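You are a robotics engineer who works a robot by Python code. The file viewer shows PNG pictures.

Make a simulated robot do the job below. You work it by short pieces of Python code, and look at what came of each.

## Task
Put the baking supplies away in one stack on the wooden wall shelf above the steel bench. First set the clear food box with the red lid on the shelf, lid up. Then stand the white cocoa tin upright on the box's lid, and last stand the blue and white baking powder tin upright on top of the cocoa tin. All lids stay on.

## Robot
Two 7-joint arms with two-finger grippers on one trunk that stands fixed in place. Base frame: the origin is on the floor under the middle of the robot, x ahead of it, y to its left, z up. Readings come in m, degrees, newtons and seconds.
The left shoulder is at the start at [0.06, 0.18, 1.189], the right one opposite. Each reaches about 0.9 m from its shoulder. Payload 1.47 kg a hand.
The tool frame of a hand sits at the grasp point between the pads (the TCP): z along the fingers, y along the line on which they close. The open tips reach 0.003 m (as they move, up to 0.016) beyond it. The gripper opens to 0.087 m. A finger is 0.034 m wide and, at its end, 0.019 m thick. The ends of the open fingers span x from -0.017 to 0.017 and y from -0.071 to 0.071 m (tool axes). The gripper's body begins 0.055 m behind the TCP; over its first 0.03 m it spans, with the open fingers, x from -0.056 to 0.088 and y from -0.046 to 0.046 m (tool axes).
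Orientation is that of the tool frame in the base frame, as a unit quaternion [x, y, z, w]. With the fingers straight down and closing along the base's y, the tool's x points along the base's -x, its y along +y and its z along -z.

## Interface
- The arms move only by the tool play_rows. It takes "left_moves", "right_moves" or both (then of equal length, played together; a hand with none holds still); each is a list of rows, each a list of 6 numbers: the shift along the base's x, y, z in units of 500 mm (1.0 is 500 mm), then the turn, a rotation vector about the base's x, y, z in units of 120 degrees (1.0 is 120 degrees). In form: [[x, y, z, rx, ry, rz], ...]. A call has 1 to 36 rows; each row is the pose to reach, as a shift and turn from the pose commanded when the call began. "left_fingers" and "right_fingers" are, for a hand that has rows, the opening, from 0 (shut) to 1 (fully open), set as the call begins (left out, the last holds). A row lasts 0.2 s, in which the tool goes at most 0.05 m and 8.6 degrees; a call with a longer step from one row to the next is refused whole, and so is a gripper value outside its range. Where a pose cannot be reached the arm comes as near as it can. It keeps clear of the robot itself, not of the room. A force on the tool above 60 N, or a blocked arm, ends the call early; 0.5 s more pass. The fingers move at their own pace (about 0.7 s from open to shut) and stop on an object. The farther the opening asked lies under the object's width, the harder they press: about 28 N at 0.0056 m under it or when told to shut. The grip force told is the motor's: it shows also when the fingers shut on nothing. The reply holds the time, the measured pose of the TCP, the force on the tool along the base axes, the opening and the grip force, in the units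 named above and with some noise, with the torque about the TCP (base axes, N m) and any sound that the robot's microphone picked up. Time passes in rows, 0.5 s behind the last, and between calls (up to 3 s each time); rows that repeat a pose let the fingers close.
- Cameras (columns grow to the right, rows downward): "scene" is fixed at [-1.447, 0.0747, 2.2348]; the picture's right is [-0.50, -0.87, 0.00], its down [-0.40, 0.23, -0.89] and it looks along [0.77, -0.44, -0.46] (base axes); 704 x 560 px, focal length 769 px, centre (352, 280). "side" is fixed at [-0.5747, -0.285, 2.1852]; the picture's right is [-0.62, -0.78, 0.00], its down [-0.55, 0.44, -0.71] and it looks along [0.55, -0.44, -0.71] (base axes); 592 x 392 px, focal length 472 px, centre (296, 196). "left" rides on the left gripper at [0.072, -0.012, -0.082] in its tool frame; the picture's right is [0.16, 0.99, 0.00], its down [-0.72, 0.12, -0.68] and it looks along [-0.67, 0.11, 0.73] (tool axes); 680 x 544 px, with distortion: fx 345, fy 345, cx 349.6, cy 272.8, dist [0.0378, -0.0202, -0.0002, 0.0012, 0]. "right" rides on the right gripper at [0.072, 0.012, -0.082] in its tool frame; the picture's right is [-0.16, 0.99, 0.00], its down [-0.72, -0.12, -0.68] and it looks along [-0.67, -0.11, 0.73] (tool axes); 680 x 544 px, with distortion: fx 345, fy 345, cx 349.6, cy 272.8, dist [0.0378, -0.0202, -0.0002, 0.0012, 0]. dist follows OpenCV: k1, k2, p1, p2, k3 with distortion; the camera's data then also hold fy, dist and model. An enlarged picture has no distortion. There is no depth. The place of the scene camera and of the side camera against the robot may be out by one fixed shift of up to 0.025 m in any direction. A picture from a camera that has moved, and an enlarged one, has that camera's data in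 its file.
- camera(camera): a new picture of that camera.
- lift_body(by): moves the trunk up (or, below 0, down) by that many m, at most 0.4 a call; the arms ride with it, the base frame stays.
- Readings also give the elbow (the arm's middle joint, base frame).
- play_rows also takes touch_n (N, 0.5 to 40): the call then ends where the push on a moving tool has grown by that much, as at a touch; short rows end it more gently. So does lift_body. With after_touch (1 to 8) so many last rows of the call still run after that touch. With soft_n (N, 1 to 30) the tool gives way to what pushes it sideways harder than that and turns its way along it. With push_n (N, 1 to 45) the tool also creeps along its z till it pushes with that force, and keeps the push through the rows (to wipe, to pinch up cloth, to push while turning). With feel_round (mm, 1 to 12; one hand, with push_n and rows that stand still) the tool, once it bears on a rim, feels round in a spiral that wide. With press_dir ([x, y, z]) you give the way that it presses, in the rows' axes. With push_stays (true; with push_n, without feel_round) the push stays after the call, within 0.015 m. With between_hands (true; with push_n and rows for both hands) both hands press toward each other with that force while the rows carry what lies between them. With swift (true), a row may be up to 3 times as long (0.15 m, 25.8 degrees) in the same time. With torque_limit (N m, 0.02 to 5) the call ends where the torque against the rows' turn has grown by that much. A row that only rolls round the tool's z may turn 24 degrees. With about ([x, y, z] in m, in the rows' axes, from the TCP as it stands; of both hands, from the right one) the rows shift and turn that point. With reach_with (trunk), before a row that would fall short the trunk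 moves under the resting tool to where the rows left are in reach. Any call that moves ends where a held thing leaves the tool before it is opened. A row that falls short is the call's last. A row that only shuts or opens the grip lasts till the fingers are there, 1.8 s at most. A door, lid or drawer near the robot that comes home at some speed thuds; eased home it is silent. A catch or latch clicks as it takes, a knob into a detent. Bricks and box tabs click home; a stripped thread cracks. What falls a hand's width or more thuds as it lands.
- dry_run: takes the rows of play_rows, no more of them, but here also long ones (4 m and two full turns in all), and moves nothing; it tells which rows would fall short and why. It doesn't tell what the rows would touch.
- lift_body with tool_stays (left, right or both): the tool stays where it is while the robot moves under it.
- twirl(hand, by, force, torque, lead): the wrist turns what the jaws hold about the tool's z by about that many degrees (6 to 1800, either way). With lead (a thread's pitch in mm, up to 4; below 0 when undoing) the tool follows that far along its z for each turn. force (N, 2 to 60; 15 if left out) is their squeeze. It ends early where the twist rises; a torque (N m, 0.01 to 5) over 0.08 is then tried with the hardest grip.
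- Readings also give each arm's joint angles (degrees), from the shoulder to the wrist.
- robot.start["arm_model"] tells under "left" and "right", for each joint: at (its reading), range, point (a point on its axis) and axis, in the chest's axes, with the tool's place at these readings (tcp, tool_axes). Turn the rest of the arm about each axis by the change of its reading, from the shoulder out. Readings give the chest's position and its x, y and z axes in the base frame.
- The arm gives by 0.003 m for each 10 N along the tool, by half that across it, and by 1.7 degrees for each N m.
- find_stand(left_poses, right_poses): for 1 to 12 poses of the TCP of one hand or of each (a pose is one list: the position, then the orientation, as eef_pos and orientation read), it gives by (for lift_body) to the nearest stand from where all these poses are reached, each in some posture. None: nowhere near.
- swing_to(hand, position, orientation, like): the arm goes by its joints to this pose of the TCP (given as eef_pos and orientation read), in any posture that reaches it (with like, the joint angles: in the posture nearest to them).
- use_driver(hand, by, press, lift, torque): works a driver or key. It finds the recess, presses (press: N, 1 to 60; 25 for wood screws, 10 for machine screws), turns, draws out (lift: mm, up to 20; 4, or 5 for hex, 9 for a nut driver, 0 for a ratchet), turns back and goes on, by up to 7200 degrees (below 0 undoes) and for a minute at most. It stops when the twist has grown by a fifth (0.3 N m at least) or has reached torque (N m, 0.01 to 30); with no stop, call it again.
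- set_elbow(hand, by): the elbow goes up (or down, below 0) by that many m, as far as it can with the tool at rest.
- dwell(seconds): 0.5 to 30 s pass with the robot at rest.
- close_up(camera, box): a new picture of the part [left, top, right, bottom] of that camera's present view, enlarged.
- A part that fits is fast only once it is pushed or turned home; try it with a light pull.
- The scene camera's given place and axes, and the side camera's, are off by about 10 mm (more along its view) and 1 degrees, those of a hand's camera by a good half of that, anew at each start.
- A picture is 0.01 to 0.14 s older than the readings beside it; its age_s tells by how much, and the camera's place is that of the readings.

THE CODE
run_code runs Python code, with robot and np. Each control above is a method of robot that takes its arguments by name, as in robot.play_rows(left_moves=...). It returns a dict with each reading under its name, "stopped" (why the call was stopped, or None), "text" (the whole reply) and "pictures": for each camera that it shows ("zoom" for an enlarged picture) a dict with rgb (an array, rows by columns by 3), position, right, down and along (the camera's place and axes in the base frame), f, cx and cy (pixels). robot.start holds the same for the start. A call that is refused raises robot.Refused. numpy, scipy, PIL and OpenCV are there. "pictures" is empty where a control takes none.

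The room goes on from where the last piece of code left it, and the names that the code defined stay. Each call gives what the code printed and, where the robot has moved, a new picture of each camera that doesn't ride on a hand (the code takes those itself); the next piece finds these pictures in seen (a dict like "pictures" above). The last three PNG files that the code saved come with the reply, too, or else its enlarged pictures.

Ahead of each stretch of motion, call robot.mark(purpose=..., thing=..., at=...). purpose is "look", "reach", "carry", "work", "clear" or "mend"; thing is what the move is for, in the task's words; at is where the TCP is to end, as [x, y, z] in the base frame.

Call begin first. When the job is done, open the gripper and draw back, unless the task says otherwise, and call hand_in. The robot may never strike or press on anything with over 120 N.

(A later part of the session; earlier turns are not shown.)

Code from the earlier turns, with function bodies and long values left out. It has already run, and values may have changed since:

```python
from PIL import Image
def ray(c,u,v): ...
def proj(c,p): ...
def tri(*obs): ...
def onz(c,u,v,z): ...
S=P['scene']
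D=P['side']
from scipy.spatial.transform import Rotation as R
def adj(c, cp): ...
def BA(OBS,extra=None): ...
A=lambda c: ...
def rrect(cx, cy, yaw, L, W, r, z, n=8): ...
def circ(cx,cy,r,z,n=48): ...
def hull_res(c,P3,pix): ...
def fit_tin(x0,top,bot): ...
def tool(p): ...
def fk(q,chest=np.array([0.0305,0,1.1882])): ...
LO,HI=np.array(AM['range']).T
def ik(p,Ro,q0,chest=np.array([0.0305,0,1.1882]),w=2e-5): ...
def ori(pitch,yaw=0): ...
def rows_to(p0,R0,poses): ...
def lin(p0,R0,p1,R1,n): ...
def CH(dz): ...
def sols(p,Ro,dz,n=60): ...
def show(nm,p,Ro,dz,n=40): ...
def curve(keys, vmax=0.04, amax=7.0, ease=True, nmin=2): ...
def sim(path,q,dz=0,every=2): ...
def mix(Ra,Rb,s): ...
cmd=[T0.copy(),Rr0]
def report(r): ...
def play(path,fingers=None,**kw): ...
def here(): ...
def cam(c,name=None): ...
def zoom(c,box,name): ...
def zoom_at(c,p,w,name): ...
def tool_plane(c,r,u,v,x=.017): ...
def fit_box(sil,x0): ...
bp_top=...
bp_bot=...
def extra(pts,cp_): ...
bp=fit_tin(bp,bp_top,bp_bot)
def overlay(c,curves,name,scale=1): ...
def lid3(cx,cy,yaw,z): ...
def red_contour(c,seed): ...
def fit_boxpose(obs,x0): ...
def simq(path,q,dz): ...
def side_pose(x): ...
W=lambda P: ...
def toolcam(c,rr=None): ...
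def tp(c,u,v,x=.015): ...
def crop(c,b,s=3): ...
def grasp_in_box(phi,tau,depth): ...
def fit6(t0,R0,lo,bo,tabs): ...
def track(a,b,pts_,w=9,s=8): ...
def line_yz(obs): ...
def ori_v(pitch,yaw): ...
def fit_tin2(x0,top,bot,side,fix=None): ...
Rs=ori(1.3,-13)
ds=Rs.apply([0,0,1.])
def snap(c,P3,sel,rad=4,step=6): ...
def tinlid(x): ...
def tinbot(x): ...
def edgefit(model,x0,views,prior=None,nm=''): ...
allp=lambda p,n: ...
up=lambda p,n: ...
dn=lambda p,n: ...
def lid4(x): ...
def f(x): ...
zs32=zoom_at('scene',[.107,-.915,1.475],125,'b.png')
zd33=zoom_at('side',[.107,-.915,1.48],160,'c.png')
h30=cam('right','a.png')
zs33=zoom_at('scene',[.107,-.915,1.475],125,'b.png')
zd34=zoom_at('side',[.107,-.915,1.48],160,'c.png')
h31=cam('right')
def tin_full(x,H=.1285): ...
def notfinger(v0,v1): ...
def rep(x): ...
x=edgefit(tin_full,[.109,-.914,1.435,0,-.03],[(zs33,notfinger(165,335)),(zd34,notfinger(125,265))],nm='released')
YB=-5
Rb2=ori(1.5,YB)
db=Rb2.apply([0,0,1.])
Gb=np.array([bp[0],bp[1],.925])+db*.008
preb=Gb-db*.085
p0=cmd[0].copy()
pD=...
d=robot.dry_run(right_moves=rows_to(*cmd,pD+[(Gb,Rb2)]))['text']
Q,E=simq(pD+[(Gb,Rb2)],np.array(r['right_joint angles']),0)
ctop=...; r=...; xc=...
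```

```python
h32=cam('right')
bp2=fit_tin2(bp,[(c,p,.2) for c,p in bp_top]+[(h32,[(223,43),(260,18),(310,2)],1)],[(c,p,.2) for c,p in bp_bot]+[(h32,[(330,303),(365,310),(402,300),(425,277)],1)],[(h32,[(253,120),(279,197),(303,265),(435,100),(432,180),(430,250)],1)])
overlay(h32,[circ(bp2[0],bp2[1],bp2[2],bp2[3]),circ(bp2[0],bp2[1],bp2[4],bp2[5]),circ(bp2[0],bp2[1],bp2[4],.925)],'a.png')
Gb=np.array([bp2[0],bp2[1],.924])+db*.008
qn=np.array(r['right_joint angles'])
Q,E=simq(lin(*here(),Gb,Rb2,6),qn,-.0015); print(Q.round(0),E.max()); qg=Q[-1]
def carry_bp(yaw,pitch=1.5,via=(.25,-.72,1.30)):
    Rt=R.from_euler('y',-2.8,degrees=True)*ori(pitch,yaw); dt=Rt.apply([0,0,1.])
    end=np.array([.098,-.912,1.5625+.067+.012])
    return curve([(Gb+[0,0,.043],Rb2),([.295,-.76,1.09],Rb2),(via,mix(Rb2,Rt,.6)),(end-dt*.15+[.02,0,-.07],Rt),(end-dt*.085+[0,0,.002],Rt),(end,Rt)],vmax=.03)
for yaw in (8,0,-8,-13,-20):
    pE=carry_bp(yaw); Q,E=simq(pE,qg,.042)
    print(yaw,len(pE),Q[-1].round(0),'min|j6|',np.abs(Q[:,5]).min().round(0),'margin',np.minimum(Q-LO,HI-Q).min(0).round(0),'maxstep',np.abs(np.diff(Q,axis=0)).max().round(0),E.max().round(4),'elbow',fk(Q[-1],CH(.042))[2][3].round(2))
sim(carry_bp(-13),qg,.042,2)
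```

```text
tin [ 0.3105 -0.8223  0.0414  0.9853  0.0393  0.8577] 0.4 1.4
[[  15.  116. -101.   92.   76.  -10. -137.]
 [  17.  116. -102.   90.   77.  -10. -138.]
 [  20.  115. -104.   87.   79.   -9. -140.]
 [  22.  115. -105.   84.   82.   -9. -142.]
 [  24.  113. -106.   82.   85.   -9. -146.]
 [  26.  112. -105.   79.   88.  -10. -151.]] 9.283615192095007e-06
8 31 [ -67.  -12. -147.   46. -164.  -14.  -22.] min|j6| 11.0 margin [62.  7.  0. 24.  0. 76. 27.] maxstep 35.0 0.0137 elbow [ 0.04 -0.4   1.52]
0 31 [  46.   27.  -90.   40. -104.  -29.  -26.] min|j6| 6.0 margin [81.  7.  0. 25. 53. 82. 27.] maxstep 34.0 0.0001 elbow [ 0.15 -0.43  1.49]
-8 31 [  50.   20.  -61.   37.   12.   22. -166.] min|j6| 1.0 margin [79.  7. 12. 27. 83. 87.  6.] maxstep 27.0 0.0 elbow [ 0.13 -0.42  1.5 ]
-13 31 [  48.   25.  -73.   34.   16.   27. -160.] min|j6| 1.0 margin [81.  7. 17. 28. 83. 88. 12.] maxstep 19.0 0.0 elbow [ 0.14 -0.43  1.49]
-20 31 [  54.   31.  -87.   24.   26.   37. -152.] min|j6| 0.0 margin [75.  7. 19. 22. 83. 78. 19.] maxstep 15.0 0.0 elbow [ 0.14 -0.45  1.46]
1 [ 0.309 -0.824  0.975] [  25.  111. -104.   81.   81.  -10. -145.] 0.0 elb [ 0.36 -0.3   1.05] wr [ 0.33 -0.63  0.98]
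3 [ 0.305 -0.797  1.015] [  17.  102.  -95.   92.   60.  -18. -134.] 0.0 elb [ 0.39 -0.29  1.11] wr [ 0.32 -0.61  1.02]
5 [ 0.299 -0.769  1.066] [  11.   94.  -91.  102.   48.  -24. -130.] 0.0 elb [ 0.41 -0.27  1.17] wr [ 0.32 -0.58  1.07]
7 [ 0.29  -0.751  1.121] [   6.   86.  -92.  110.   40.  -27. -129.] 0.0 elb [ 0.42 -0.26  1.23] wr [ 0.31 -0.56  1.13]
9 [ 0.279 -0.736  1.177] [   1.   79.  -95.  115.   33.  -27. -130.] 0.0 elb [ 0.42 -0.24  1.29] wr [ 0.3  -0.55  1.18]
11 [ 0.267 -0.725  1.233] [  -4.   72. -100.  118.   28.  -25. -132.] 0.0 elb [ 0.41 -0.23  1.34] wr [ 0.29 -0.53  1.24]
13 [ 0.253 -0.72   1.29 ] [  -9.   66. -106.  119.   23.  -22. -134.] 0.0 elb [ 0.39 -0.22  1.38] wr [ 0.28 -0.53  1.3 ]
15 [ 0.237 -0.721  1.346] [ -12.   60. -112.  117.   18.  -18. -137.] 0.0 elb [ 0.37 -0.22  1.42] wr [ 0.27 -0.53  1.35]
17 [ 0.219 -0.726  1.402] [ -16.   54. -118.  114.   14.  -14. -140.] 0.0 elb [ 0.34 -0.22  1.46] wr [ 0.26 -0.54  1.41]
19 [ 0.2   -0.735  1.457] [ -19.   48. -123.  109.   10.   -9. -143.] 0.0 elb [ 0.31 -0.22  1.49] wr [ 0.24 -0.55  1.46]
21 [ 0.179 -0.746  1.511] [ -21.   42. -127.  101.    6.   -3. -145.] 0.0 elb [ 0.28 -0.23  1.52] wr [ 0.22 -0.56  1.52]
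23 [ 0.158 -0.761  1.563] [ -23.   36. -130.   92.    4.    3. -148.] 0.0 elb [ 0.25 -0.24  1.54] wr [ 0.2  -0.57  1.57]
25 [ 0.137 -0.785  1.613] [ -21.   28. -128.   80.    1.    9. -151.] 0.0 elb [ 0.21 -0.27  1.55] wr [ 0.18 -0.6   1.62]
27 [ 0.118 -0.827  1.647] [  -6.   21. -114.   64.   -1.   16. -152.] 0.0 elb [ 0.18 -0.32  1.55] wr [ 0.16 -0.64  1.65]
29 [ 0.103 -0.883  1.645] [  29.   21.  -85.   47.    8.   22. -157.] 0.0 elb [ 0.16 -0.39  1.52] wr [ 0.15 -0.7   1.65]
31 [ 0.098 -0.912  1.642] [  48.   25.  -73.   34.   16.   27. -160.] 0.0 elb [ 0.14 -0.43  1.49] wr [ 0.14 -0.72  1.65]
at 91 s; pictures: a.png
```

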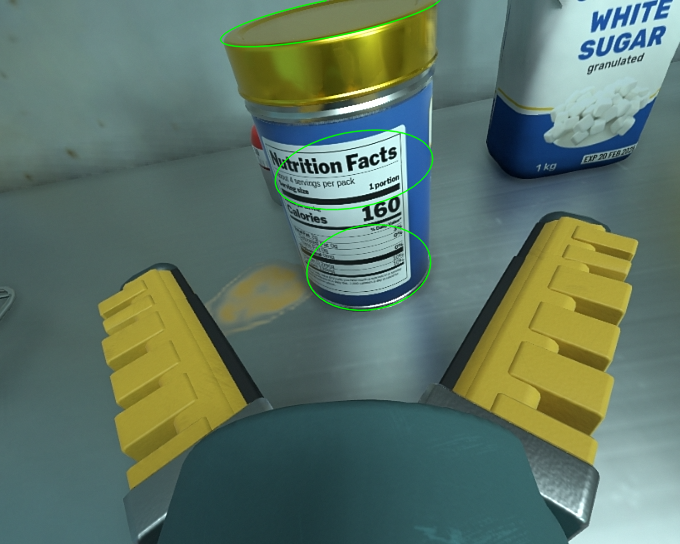

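```python
Gb=np.array([bp2[0],bp2[1],.9245])+db*.009
robot.mark(purpose='reach',thing='blue and white baking powder tin',at=list(Gb.round(3)))
p0=cmd[0].copy()
path=[(p0+(Gb-p0)*s,Rb2) for s in (.12,.32,.54,.73,.87,.95,1.0)]
print(robot.dry_run(right_moves=rows_to(*cmd,path))['text'])
r=play(path)
h33=cam('right')
if not r['stopped'] and np.linalg.norm(np.array(r['right_eef_pos'])-Gb)<.004 and np.linalg.norm(r['right_ft_force'])<3:
    r27=r=play([here()],.45)
h34=cam('right','a.png')
zs36=zoom_at('scene',[.31,-.80,.93],90,'b.png')
zd37=zoom_at('side',[.31,-.80,.93],90,'c.png')
```

```text
every row is in reach
stopped None | t 93.1 pos [0.3096, -0.8304, 0.9252] pitch 1.3 yaw -5.2 roll 0.2
 F [-1.0, 0.7, -0.7] M [-0.02, 0.06, 0.02] open 0.0873 grip 0.0
 q [24.9, 103.0, -93.2, 78.4, 82.1, -19.6, -155.8] elbow [0.3673, -0.3267, 1.047] chest [0.0299, -0.0014, 1.1869] [-0.186, 0.044]
 * right joints allow a turn about the tool's z of: [360.0, -20.0]
stopped None | t 94.1 pos [0.3097, -0.8304, 0.9254] pitch 1.3 yaw -5.4 roll 0.2
 F [0.0, -0.3, 0.5] M [0.02, -0.01, -0.02] open 0.0759 grip 24.1
 q [24.9, 103.0, -93.2, 78.3, 82.2, -19.6, -155.9] elbow [0.3673, -0.3267, 1.047] chest [0.0299, -0.0014, 1.1869] [-0.186, 0.044]
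 * right joints allow a turn about the tool's z of: [360.0, -20.0]
at 94 s; pictures: scene, side, a.png, b.png, c.png
```

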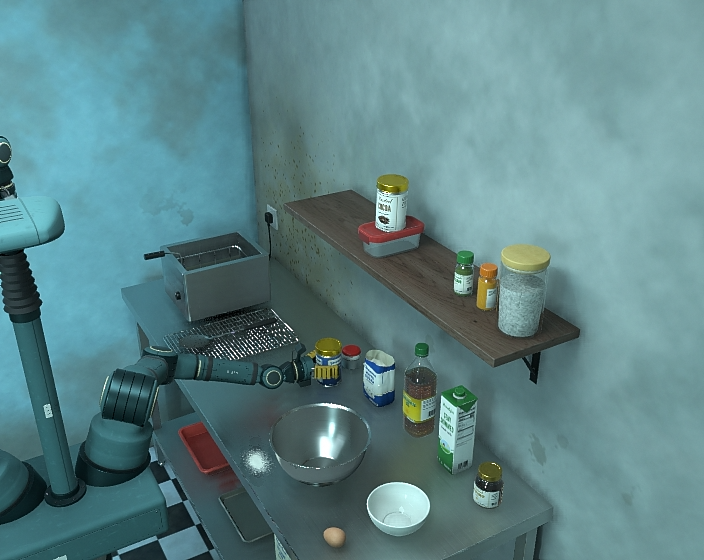

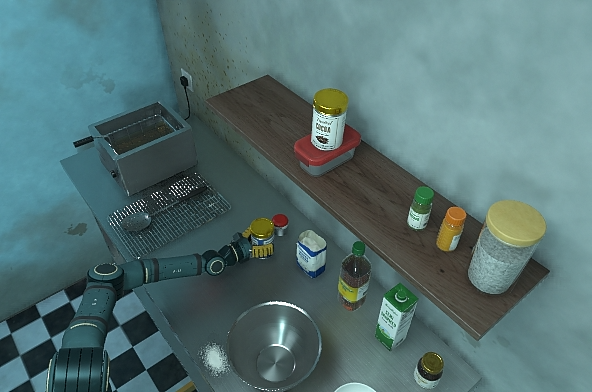

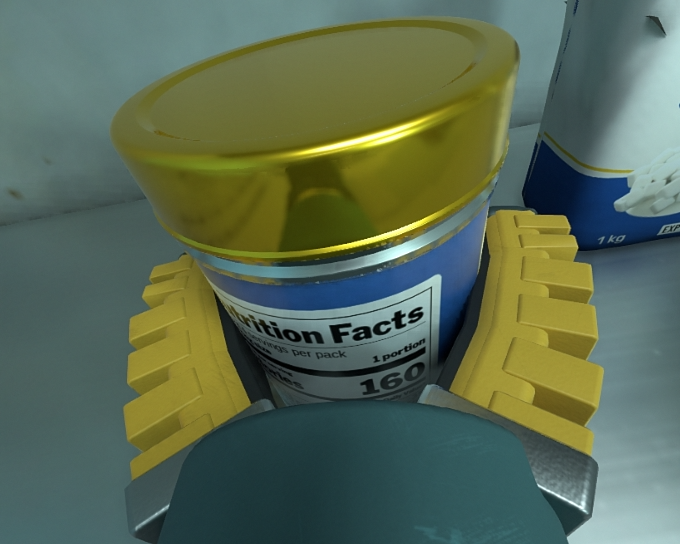

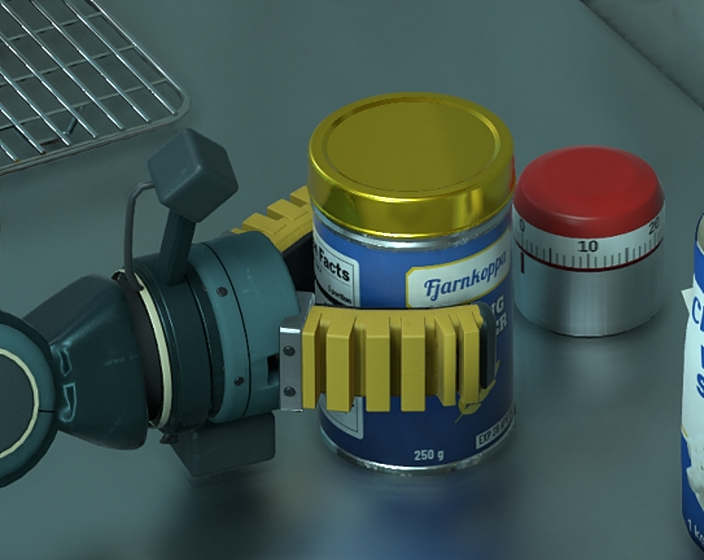

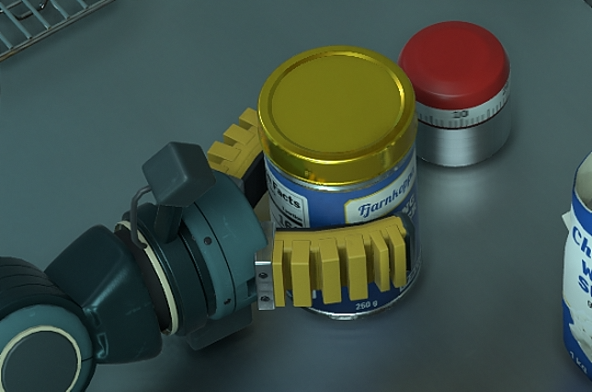

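```python
robot.mark(purpose='carry',thing='blue and white baking powder tin',at=[.097,-.913,1.629])
r28=r=robot.lift_body(by=.042); report(r)
cmd[0]=cmd[0]+[0,0,.042]
h35=cam('right','a.png'); TP2=[(438,278),(345,325),(395,380),(292,330)]
print(track(h34,h35,TP2))
Rt=R.from_euler('y',-2.8,degrees=True)*ori(1.5,-16); dt=Rt.apply([0,0,1.])
end=np.array([.097,-.912,1.5625+.066+.013])
pE=curve([here(),([.295,-.76,1.09],Rb2),([.26,-.715,1.30],mix(Rb2,Rt,.6)),(end-dt*.17+[.02,0,-.075],Rt),(end-dt*.10+[0,0,.003],Rt),(end,Rt)],vmax=.03)
print(len(pE),robot.dry_run(right_moves=rows_to(*cmd,pE))['text'])
q=sim(pE,np.array(r['right_joint angles']),r['chest position'][2]-1.1882,1)
```

```text
stopped None | t 95.3 pos [0.3104, -0.8298, 0.9663] pitch 1.2 yaw -5.1 roll 0.2
 F [-0.7, -0.3, -3.1] M [-0.01, -0.02, -0.01] open 0.0759 grip 24.3
 q [24.9, 102.9, -93.0, 78.4, 81.7, -19.8, -155.6] elbow [0.3676, -0.3268, 1.0917] chest [0.03, 0.0007, 1.2299] [-0.228, 0.002]
[(0.4, 0.2, 1.0), (0.4, 0.4, 1.0), (0.4, 0.4, 1.0), (0.2, 0.6, 1.0)]
31 every row is in reach
1 [ 0.309 -0.825  0.974] [  24.  102.  -93.   81.   77.  -20. -151.] 0.0 elb [ 0.37 -0.32  1.1 ] wr [ 0.33 -0.63  0.98]
2 [ 0.307 -0.814  0.99 ] [  21.  101.  -92.   85.   70.  -21. -146.] 0.0 elb [ 0.38 -0.31  1.11] wr [ 0.32 -0.62  1.  ]
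3 [ 0.305 -0.797  1.015] [  17.   97.  -89.   92.   62.  -23. -141.] 0.0 elb [ 0.39 -0.3   1.14] wr [ 0.32 -0.61  1.02]
4 [ 0.301 -0.782  1.041] [  14.   93.  -88.   97.   56.  -25. -138.] 0.0 elb [ 0.4  -0.29  1.17] wr [ 0.32 -0.59  1.05]
5 [ 0.298 -0.769  1.067] [  11.   89.  -88.  102.   51.  -27. -136.] 0.0 elb [ 0.41 -0.28  1.2 ] wr [ 0.31 -0.58  1.07]
6 [ 0.294 -0.758  1.095] [   8.   86.  -88.  107.   46.  -29. -135.] 0.0 elb [ 0.42 -0.27  1.23] wr [ 0.31 -0.57  1.1 ]
7 [ 0.29  -0.749  1.124] [   5.   82.  -89.  110.   42.  -29. -135.] 0.0 elb [ 0.42 -0.26  1.25] wr [ 0.31 -0.56  1.13]
8 [ 0.286 -0.74   1.152] [   2.   79.  -91.  113.   40.  -28. -136.] 0.0 elb [ 0.42 -0.25  1.28] wr [ 0.31 -0.55  1.16]
9 [ 0.282 -0.733  1.181] [  -0.   76.  -93.  115.   38.  -27. -137.] 0.0 elb [ 0.41 -0.24  1.3 ] wr [ 0.31 -0.54  1.19]
10 [ 0.277 -0.726  1.209] [  -3.   73.  -96.  117.   36.  -25. -138.] 0.0 elb [ 0.41 -0.23  1.33] wr [ 0.31 -0.54  1.21]
11 [ 0.272 -0.72   1.238] [  -6.   71. -100.  118.   35.  -23. -139.] 0.0 elb [ 0.4  -0.22  1.35] wr [ 0.3  -0.53  1.24]
12 [ 0.267 -0.717  1.268] [  -8.   69. -103.  118.   33.  -20. -141.] 0.0 elb [ 0.4  -0.22  1.36] wr [ 0.3  -0.53  1.27]
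13 [ 0.261 -0.715  1.297] [ -10.   66. -106.  118.   31.  -18. -142.] 0.0 elb [ 0.39 -0.21  1.38] wr [ 0.3  -0.53  1.3 ]
14 [ 0.254 -0.715  1.326] [ -12.   64. -110.  117.   29.  -16. -144.] 0.0 elb [ 0.38 -0.21  1.4 ] wr [ 0.29 -0.53  1.33]
15 [ 0.246 -0.716  1.355] [ -14.   61. -113.  116.   27.  -13. -145.] 0.0 elb [ 0.37 -0.21  1.42] wr [ 0.29 -0.53  1.36]
16 [ 0.237 -0.718  1.383] [ -15.   59. -116.  114.   25.  -11. -147.] 0.0 elb [ 0.36 -0.21  1.44] wr [ 0.28 -0.53  1.39]
17 [ 0.228 -0.721  1.412] [ -16.   56. -119.  112.   23.   -9. -148.] 0.0 elb [ 0.35 -0.21  1.45] wr [ 0.27 -0.53  1.42]
18 [ 0.218 -0.724  1.44 ] [ -18.   54. -122.  109.   22.   -6. -150.] 0.0 elb [ 0.34 -0.21  1.47] wr [ 0.27 -0.54  1.45]
19 [ 0.207 -0.727  1.468] [ -19.   51. -125.  107.   20.   -3. -151.] 0.0 elb [ 0.33 -0.21  1.48] wr [ 0.26 -0.54  1.48]
20 [ 0.197 -0.732  1.495] [ -19.   48. -127.  103.   19.   -1. -152.] 0.0 elb [ 0.31 -0.21  1.49] wr [ 0.25 -0.55  1.5 ]
21 [ 0.185 -0.737  1.523] [ -20.   46. -129.  100.   18.    2. -154.] 0.0 elb [ 0.3  -0.22  1.5 ] wr [ 0.24 -0.55  1.53]
22 [ 0.174 -0.743  1.55 ] [ -20.   43. -131.   95.   16.    5. -155.] 0.0 elb [ 0.28 -0.23  1.52] wr [ 0.23 -0.56  1.56]
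23 [ 0.162 -0.75   1.576] [ -21.   39. -132.   91.   15.    8. -156.] 0.0 elb [ 0.27 -0.24  1.53] wr [ 0.21 -0.56  1.58]
24 [ 0.152 -0.761  1.602] [ -19.   36. -131.   85.   14.   11. -157.] 0.0 elb [ 0.25 -0.25  1.53] wr [ 0.2  -0.58  1.61]
25 [ 0.142 -0.778  1.625] [ -16.   32. -129.   78.   14.   14. -158.] 0.0 elb [ 0.24 -0.27  1.54] wr [ 0.19 -0.59  1.63]
26 [ 0.132 -0.799  1.643] [  -9.   29. -124.   70.   13.   18. -158.] 0.0 elb [ 0.22 -0.3   1.54] wr [ 0.18 -0.61  1.65]
27 [ 0.121 -0.826  1.648] [   1.   26. -116.   62.   13.   20. -158.] 0.0 elb [ 0.2  -0.33  1.53] wr [ 0.17 -0.64  1.66]
28 [ 0.111 -0.854  1.648] [  14.   25. -105.   54.   15.   22. -158.] 0.0 elb [ 0.19 -0.36  1.52] wr [ 0.16 -0.67  1.66]
29 [ 0.103 -0.883  1.646] [  30.   25.  -94.   45.   19.   25. -159.] 0.0 elb [ 0.17 -0.4   1.5 ] wr [ 0.16 -0.7   1.65]
30 [ 0.099 -0.902  1.643] [  42.   27.  -87.   36.   23.   29. -159.] 0.0 elb [ 0.16 -0.42  1.48] wr [ 0.15 -0.72  1.65]
31 [ 0.097 -0.912  1.642] [  49.   29.  -84.   30.   26.   31. -159.] 0.0 elb [ 0.15 -0.44  1.47] wr [ 0.15 -0.73  1.65]
at 95 s; pictures: scene, side, a.png
```

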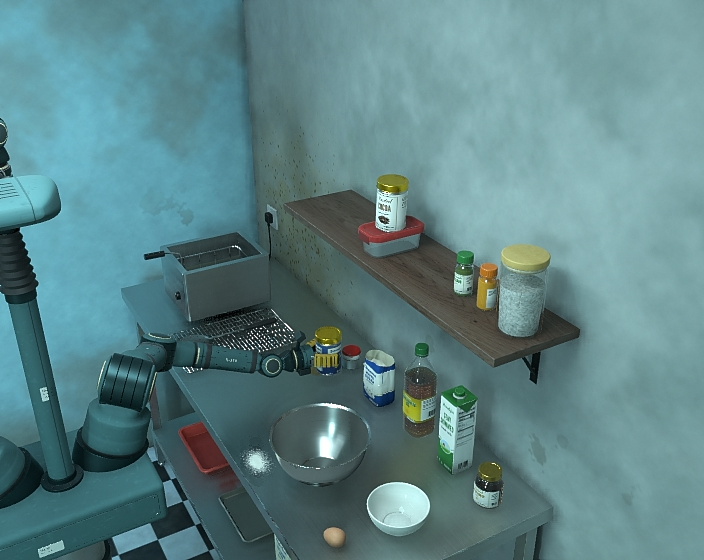

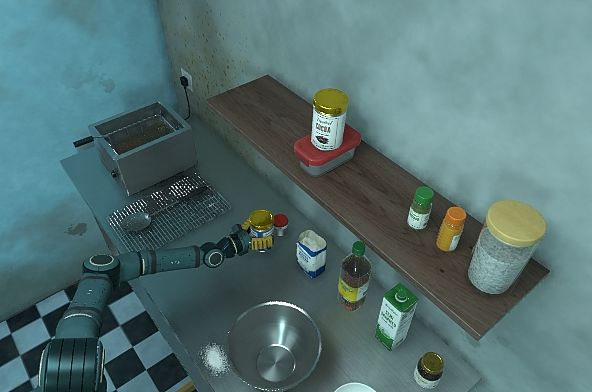

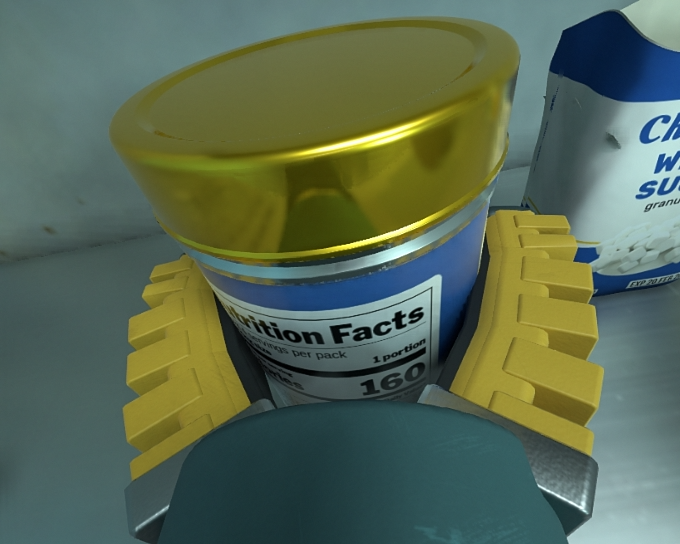

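```python
end=np.array([.097,-.912,1.644])
pE=curve([here(),([.295,-.76,1.09],Rb2),([.26,-.715,1.30],mix(Rb2,Rt,.6)),(end-dt*.17+[.02,0,-.075],Rt),(end-dt*.10+[0,0,.003],Rt),(end,Rt)],vmax=.029)
d=robot.dry_run(right_moves=rows_to(*cmd,pE))['text']; print(len(pE),d)
if 'every row' in d:
    robot.mark(purpose='carry',thing='blue and white baking powder tin',at=[.097,-.912,1.629])
    r29=r=play(pE)
    h36=cam('right','a.png'); print(track(h35,h36,TP2))
    zs37=zoom_at('scene',[.105,-.915,1.57],160,'b.png')
    zd38=zoom_at('side',[.105,-.915,1.58],200,'c.png')
```

```text
33 every row is in reach
stopped None | t 102.3 pos [0.0977, -0.9101, 1.6437] pitch 2.1 yaw -16.1 roll -2.6
 F [0.3, -0.6, -3.2] M [0.01, -0.01, -0.02] open 0.0759 grip 25.0
 q [50.6, 25.7, -71.7, 29.8, 9.5, 30.6, -152.5] elbow [0.1407, -0.4335, 1.481] chest [0.0299, 0.001, 1.2303] [-0.228, 0.002]
 * right joints allow a turn about the tool's z of: [340.0, -20.0]
[(-0.2, -0.8, 1.0), (-0.2, -0.8, 1.0), (0.0, -0.8, 0.7), (0.0, -1.0, 1.0)]
at 102 s; pictures: scene, side, a.png, b.png, c.png
```

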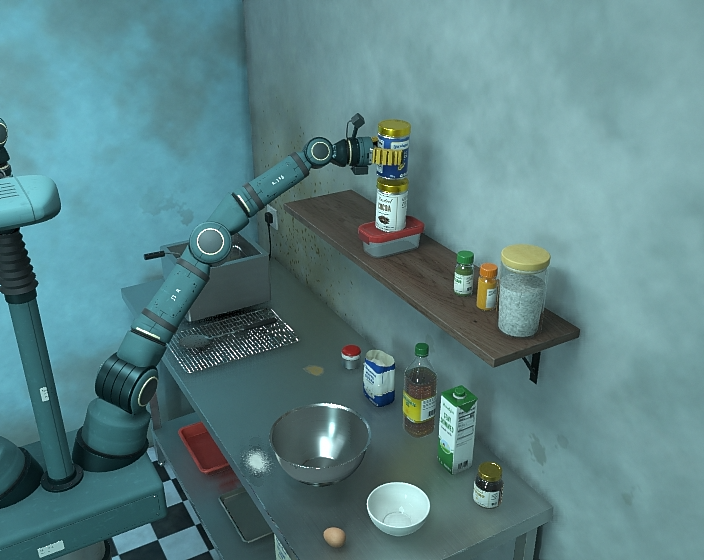

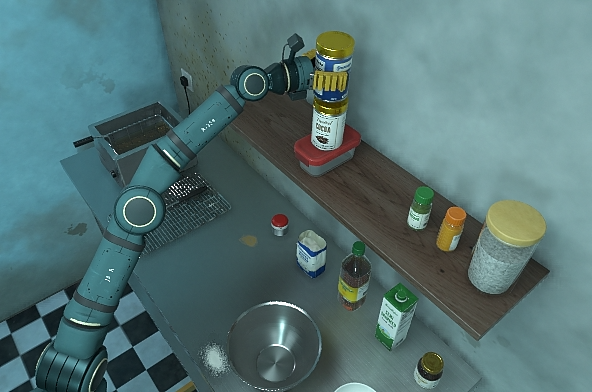

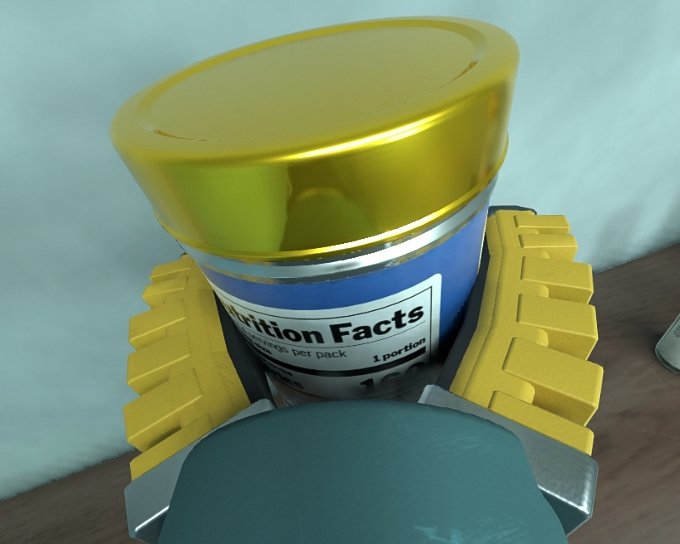

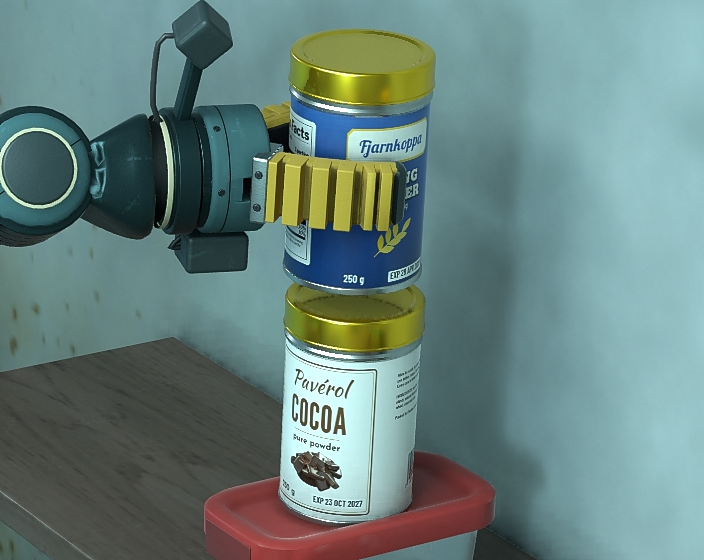

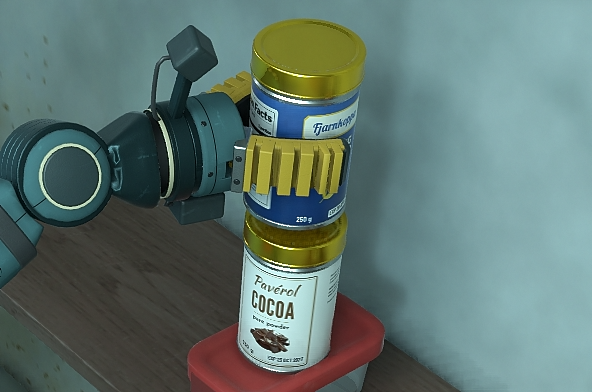

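```python
zs38=zoom_at('scene',[.102,-.915,1.625],110,'b.png')
zd39=zoom_at('side',[.102,-.915,1.63],145,'c.png')
def fingermask(c):
    v0=proj(A(c),np.array([.10,-.914,1.68]))[0,1];v1=proj(A(c),np.array([.10,-.914,1.60]))[0,1];return notfinger(v0,v1)
views=[(c,fingermask(c)) for c in (zs38,zd39)]
xb=edgefit(tin_full,[.105,-.913,1.578,0,-.049],views,nm='bp');rep(xb)
xb=edgefit(tin_full,xb,[(c,fingermask(c)) for c in (zs38,zd39,zs37,zd38)],nm='bp');rep(xb)
print('cocoa top',ctop.round(4),'offset',(xb[:3]-ctop).round(4))
overlay(zs38,[tin_full(xb)[:48],tin_full(xb)[-48:],tin_full(xc)[-48:]],'a.png')
overlay(zd39,[tin_full(xb)[:48],tin_full(xb)[-48:],tin_full(xc)[-48:]],'c.png')
```

```text
bp [ 0.1086 -0.9143  1.579   0.0158 -0.0358] [92, 85] med 0.79
  tilt about x,y [ 0.91 -2.05] top [ 0.104  -0.9163  1.7074]
bp [ 0.109  -0.9144  1.579   0.0093 -0.0482] [83, 84, 72, 63] med 0.76
  tilt about x,y [ 0.53 -2.76] top [ 0.1028 -0.9156  1.7073]
cocoa top [ 0.1049 -0.9148  1.5625] offset [0.004  0.0004 0.0165]
at 102 s; pictures: b.png, a.png, c.png
```

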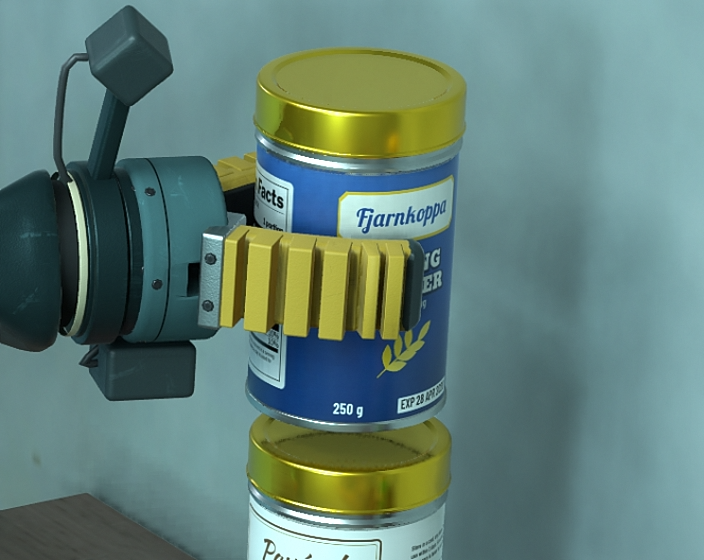

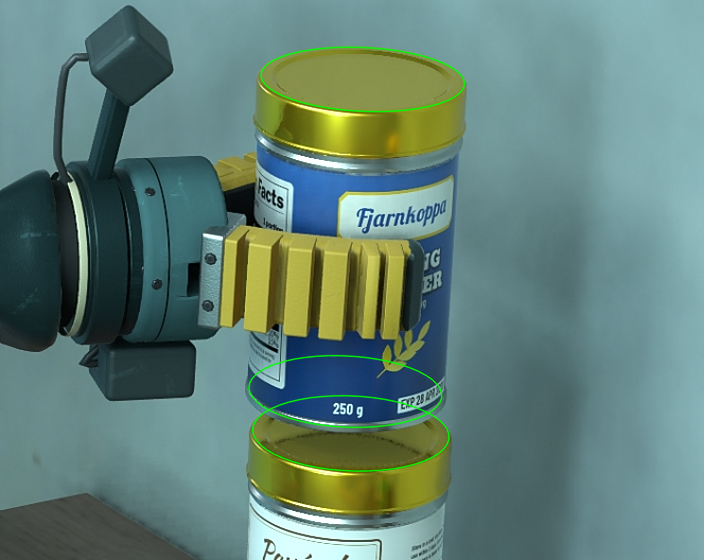

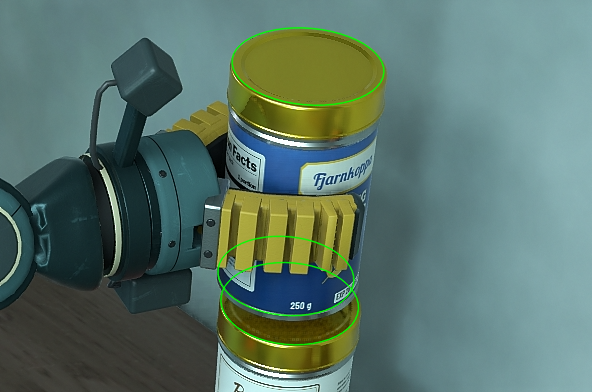

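```python
p0=cmd[0].copy(); dxy=np.array([-.0034,-.0004,0])
path=[(p0+dxy*.6+[0,0,-.005],Rt),(p0+dxy+[0,0,-.010],Rt)]+[(p0+dxy+[0,0,-.010-.0015*i],Rt) for i in range(1,9)]
robot.mark(purpose='carry',thing='blue and white baking powder tin',at=list((p0+dxy+[0,0,-.016]).round(3)))
r30=r=play(path,touch_n=3.5)
h37=cam('right','a.png'); print(track(h36,h37,TP2))
zs39=zoom_at('scene',[.105,-.915,1.57],160,'b.png')
zd40=zoom_at('side',[.105,-.915,1.58],200,'c.png')
```

```text
stopped stopped in row 9 (right hand): the force on the tool changed by as much as was asked; the commanded pose now lies on the row's line, as far along as the tool got | t 104.6 pos [0.0945, -0.912, 1.6282] pitch 2.3 yaw -16.0 roll -2.7
 F [0.1, 0.4, -3.0] M [-0.02, 0.0, 0.02] open 0.0759 grip 24.4
 q [44.9, 24.8, -74.5, 37.3, 6.6, 25.7, -151.5] elbow [0.1475, -0.4243, 1.4872] chest [0.0298, 0.001, 1.2302] [-0.228, 0.002]
 * right joints allow a turn about the tool's z of: [350.0, -40.0]
 * stopped in row 9 (right hand): the force on the tool changed by as much as was asked; the commanded pose now lies on the row's line, as far along as the tool got
[(0.0, 0.0, 1.0), (0.0, 0.2, 1.0), (0.0, 0.0, 1.0), (0.0, 0.2, 1.0)]
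at 105 s; pictures: scene, side, a.png, b.png, c.png
```

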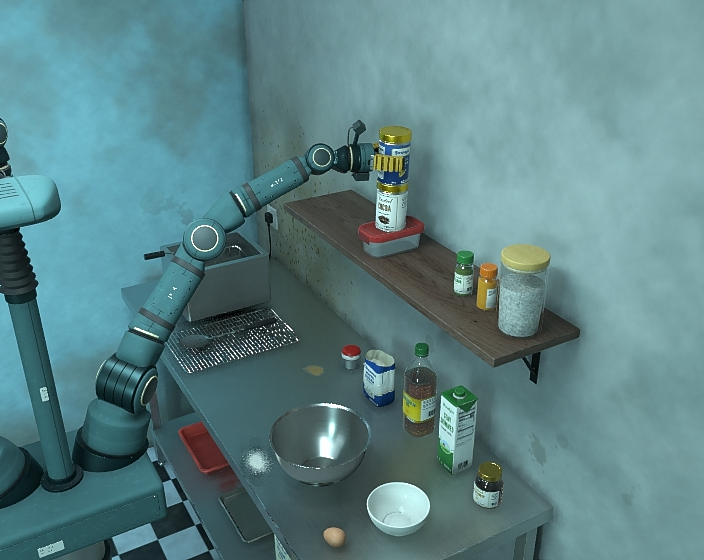

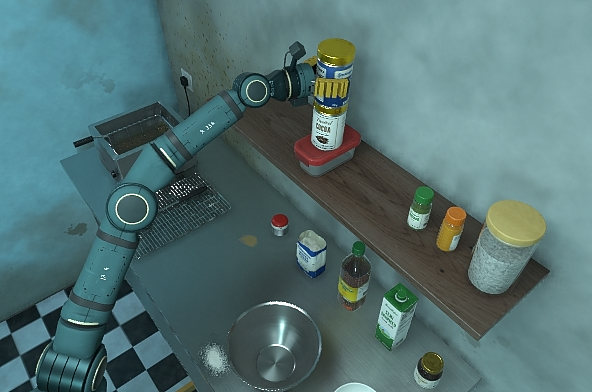

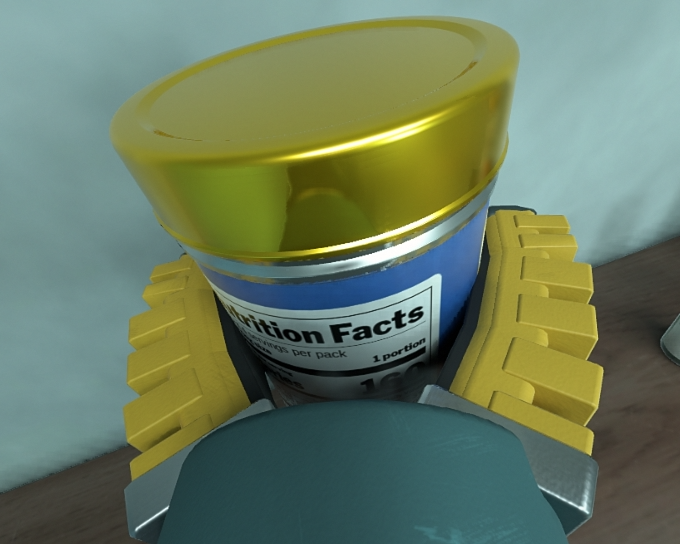

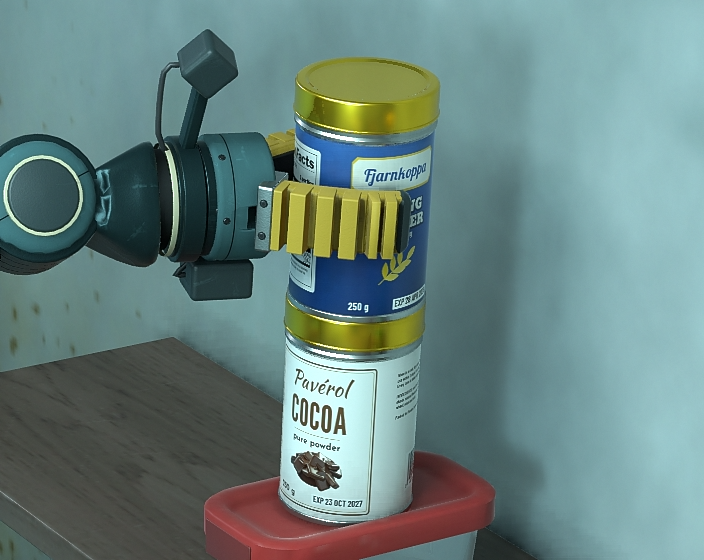

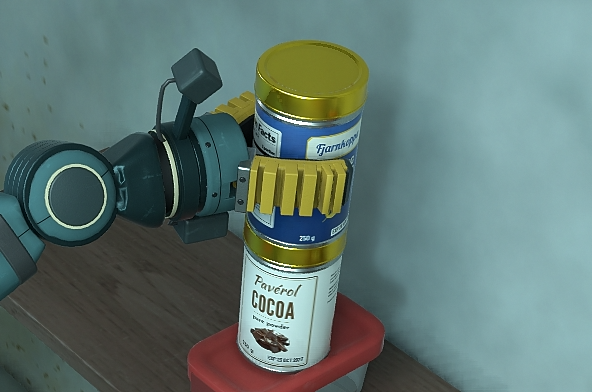

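```python
def fingermask(c):
    v0=proj(A(c),np.array([.10,-.914,1.665]))[0,1];v1=proj(A(c),np.array([.10,-.914,1.585]))[0,1];return notfinger(v0,v1)
xb2=edgefit(tin_full,xb+[-.0034,-.001,-.0155,0,0],[(c,fingermask(c)) for c in (zs39,zd40)],nm='bp');rep(xb2); print('offset',(xb2[:3]-ctop).round(4))
g=(cmd[0]+[0,0,-.0015],cmd[1])
r=play([g,g])
if r['right_ft_force'][2]>-1.5 and np.linalg.norm((xb2[:3]-ctop)[:2])<.004:
    robot.mark(purpose='clear',thing='blue and white baking powder tin',at=[.16,-.70,1.60])
    r31=r=play([here()],1.0)
h38=cam('right','a.png'); print(track(h37,h38,TP2))
zs40=zoom_at('scene',[.105,-.915,1.57],160,'b.png')
zd41=zoom_at('side',[.105,-.915,1.58],200,'c.png')
```

```text
bp [ 0.1063 -0.9159  1.5631  0.007  -0.0562] [62, 59] med 0.64
  tilt about x,y [ 0.4  -3.22] top [ 0.099  -0.9168  1.6914]
offset [ 0.0013 -0.0011  0.0006]
stopped None | t 105.1 pos [0.0949, -0.9111, 1.6283] pitch 1.8 yaw -15.9 roll -2.9
 F [0.8, 0.1, -0.1] M [-0.06, -0.1, -0.02] open 0.0759 grip 24.5
 q [43.6, 24.6, -75.3, 38.5, 6.1, 24.7, -151.0] elbow [0.1518, -0.4191, 1.4895] chest [0.03, 0.0012, 1.2303] [-0.228, 0.002]
 * right joints allow a turn about the tool's z of: [350.0, -40.0]
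stopped None | t 106.3 pos [0.0949, -0.9112, 1.6283] pitch 1.9 yaw -15.9 roll -2.9
 F [0.1, -0.1, 0.0] M [0.01, 0.01, 0.02] open 0.0872 grip 0.0
 q [43.7, 24.6, -75.3, 38.5, 6.0, 24.8, -151.0] elbow [0.1518, -0.4191, 1.4895] chest [0.0298, 0.0011, 1.2303] [-0.228, 0.002]
 * right joints allow a turn about the tool's z of: [350.0, -40.0]
[(-1.8, -3.6, 1.0), (-1.0, -4.0, 1.0), (-1.0, -3.2, 0.95), (-0.4, -3.8, 1.0)]
at 107 s; pictures: scene, side, a.png, b.png, c.png
```

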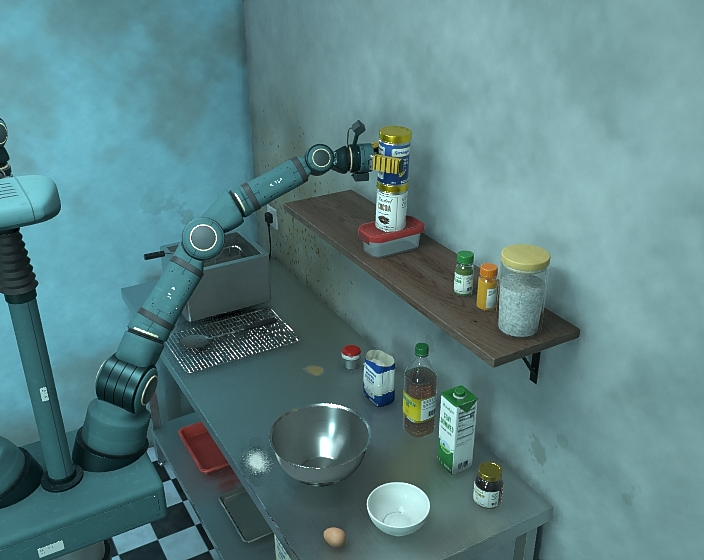

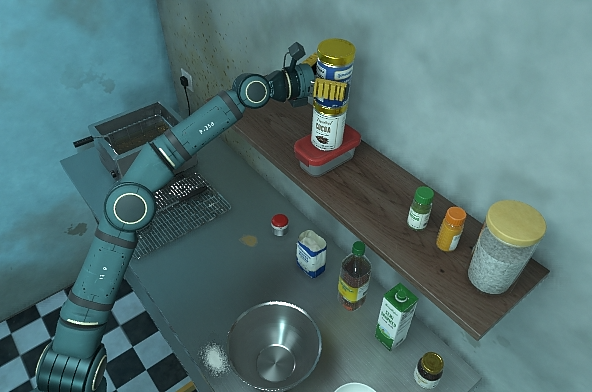

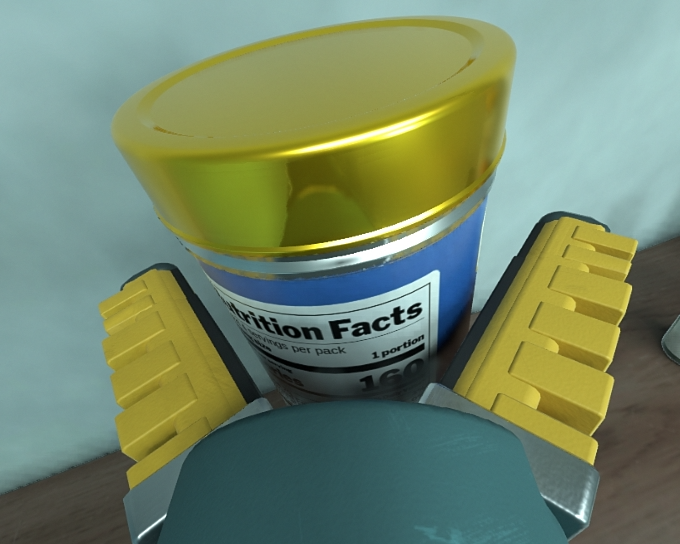

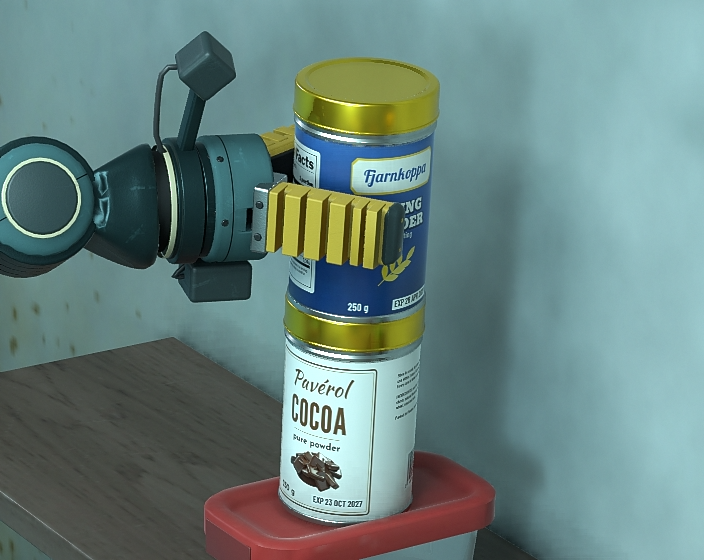

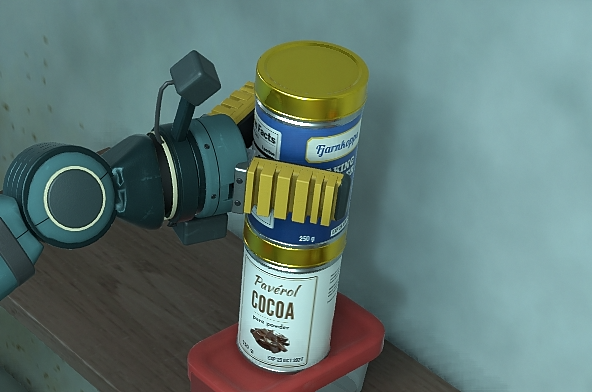

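```python
h39=cam('right'); print(track(h38,h39,TP2))
p0=cmd[0].copy(); dz_=cmd[1].apply([0,0,1.])
endp=p0-dz_*.21+[0,0,-.02]
pF=curve([here(),(p0-dz_*.08,cmd[1]),(endp,cmd[1])],vmax=.03)
d=robot.dry_run(right_moves=rows_to(*cmd,pF))['text']; print(len(pF),d)
Q,E=simq(pF,np.array(r['right_joint angles']),.042); print(Q.round(0))
if 'every row' in d:
    robot.mark(purpose='clear',thing='blue and white baking powder tin',at=list(endp.round(3)))
    r32=r=play(pF)
    h40=cam('right','a.png')
    zs41=zoom_at('scene',[.105,-.915,1.53],190,'b.png')
    zd42=zoom_at('side',[.105,-.915,1.54],230,'c.png')
```

```text
[(0.4, 0.4, 1.0), (0.2, 0.6, 1.0), (0.4, 0.4, 0.99), (0.2, 0.6, 1.0)]
10 every row is in reach
[[  39.   24.  -78.   42.    4.   24. -150.]
 [  28.   22.  -87.   49.    1.   21. -149.]
 [  13.   22. -100.   57.   -1.   18. -148.]
 [   1.   24. -111.   64.   -1.   16. -148.]
 [  -9.   26. -120.   71.   -0.   15. -148.]
 [ -17.   29. -128.   76.    1.   14. -149.]
 [ -23.   32. -133.   82.    1.   13. -149.]
 [ -28.   35. -137.   87.    2.   12. -149.]
 [ -31.   38. -139.   90.    2.   12. -149.]
 [ -32.   39. -140.   91.    2.   12. -149.]]
stopped None | t 109.0 pos [0.152, -0.7087, 1.615] pitch 2.1 yaw -15.8 roll -2.6
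 F [0.9, -0.4, -0.3] M [-0.04, 0.0, 0.0] open 0.0872 grip 0.2
 q [-33.5, 38.3, -140.7, 91.4, -2.5, 11.4, -145.3] elbow [0.2447, -0.1933, 1.5447] chest [0.0297, 0.0011, 1.2299] [-0.228, 0.002]
 * right joints allow a turn about the tool's z of: [360.0, -80.0]
at 109 s; pictures: scene, side, a.png, b.png, c.png
```

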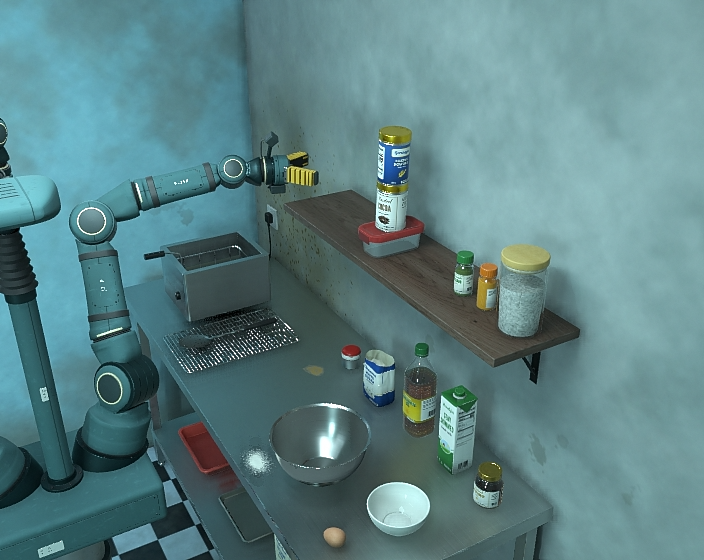

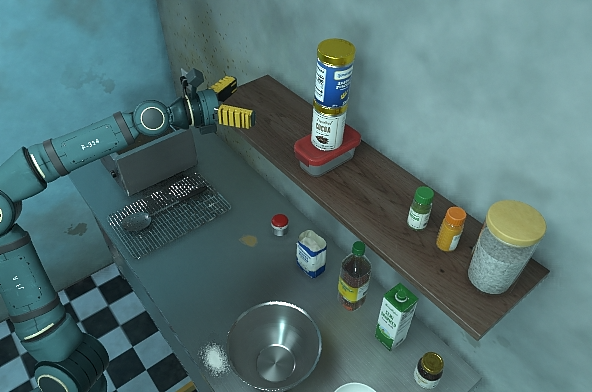

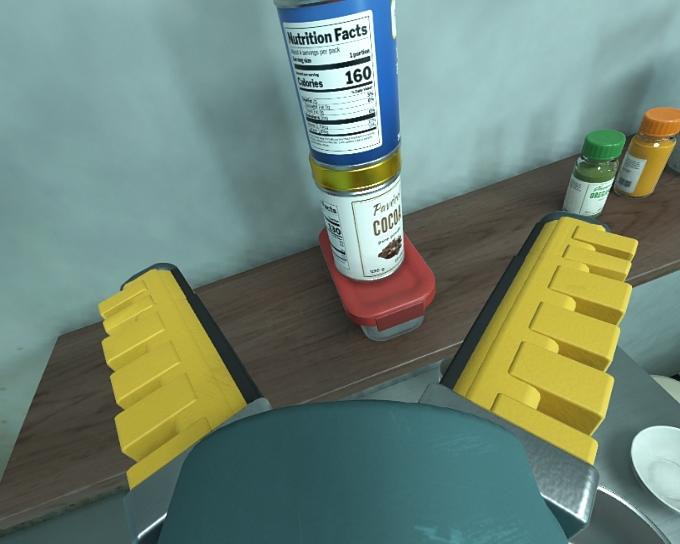

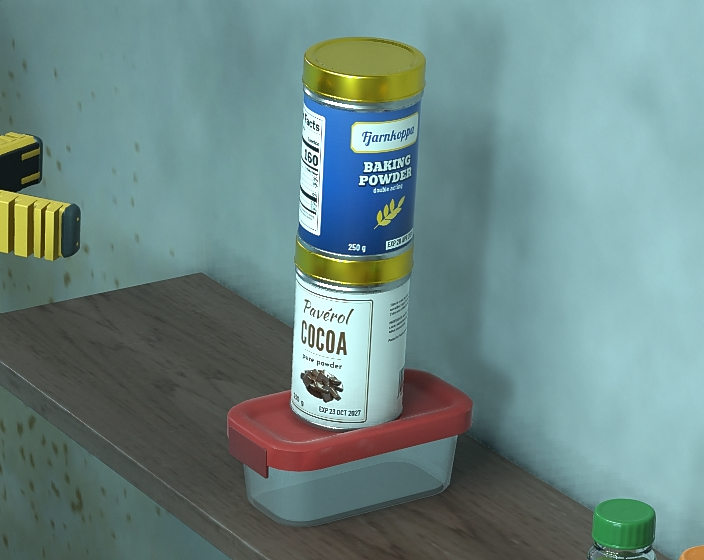

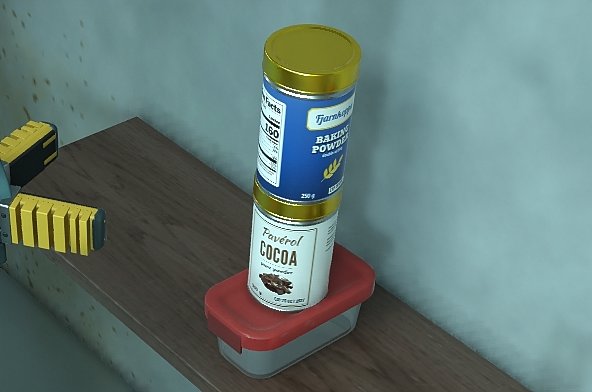

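```python
za=zoom_at('scene',[.105,-.915,1.57],160,'a.png')
rr=robot.dwell(seconds=2); print([l for l in rr['text'].split('\n') if 'heard' in l])
zb=zoom_at('scene',[.105,-.915,1.57],160,'a.png')
pp=[(390,180),(358,307),(318,415),(340,503)]
print(track(zs40,za,pp),track(za,zb,pp))
x1=edgefit(tin_full,xb2,[(zb,allp),(zd42,allp)],nm='bp');rep(x1)
S2=cam('scene');D2=cam('side')
d1=np.abs(S2['rgb'].astype(int)-S['rgb']).sum(2).clip(0,255).astype(np.uint8)
d2=np.abs(D2['rgb'].astype(int)-D['rgb']).sum(2).clip(0,255).astype(np.uint8)
im=np.zeros((560,704+592),np.uint8);im[:,:704]=d1;im[:392,704:]=d2;Image.fromarray(im).save('c.png')
```

```text
[]
[(-0.2, 0.0, 0.97), (0.0, 0.0, 0.99), (0.0, 0.0, 1.0), (0.0, 0.0, 1.0)] [(0.0, 0.0, 1.0), (0.0, 0.0, 1.0), (0.0, 0.0, 1.0), (0.0, 0.0, 1.0)]
bp [ 0.1072 -0.9165  1.5628  0.0016 -0.0605] [114, 68] med 0.85
  tilt about x,y [ 0.09 -3.47] top [ 0.0994 -0.9167  1.6911]
at 111 s; pictures: scene, side, a.png, c.png
```

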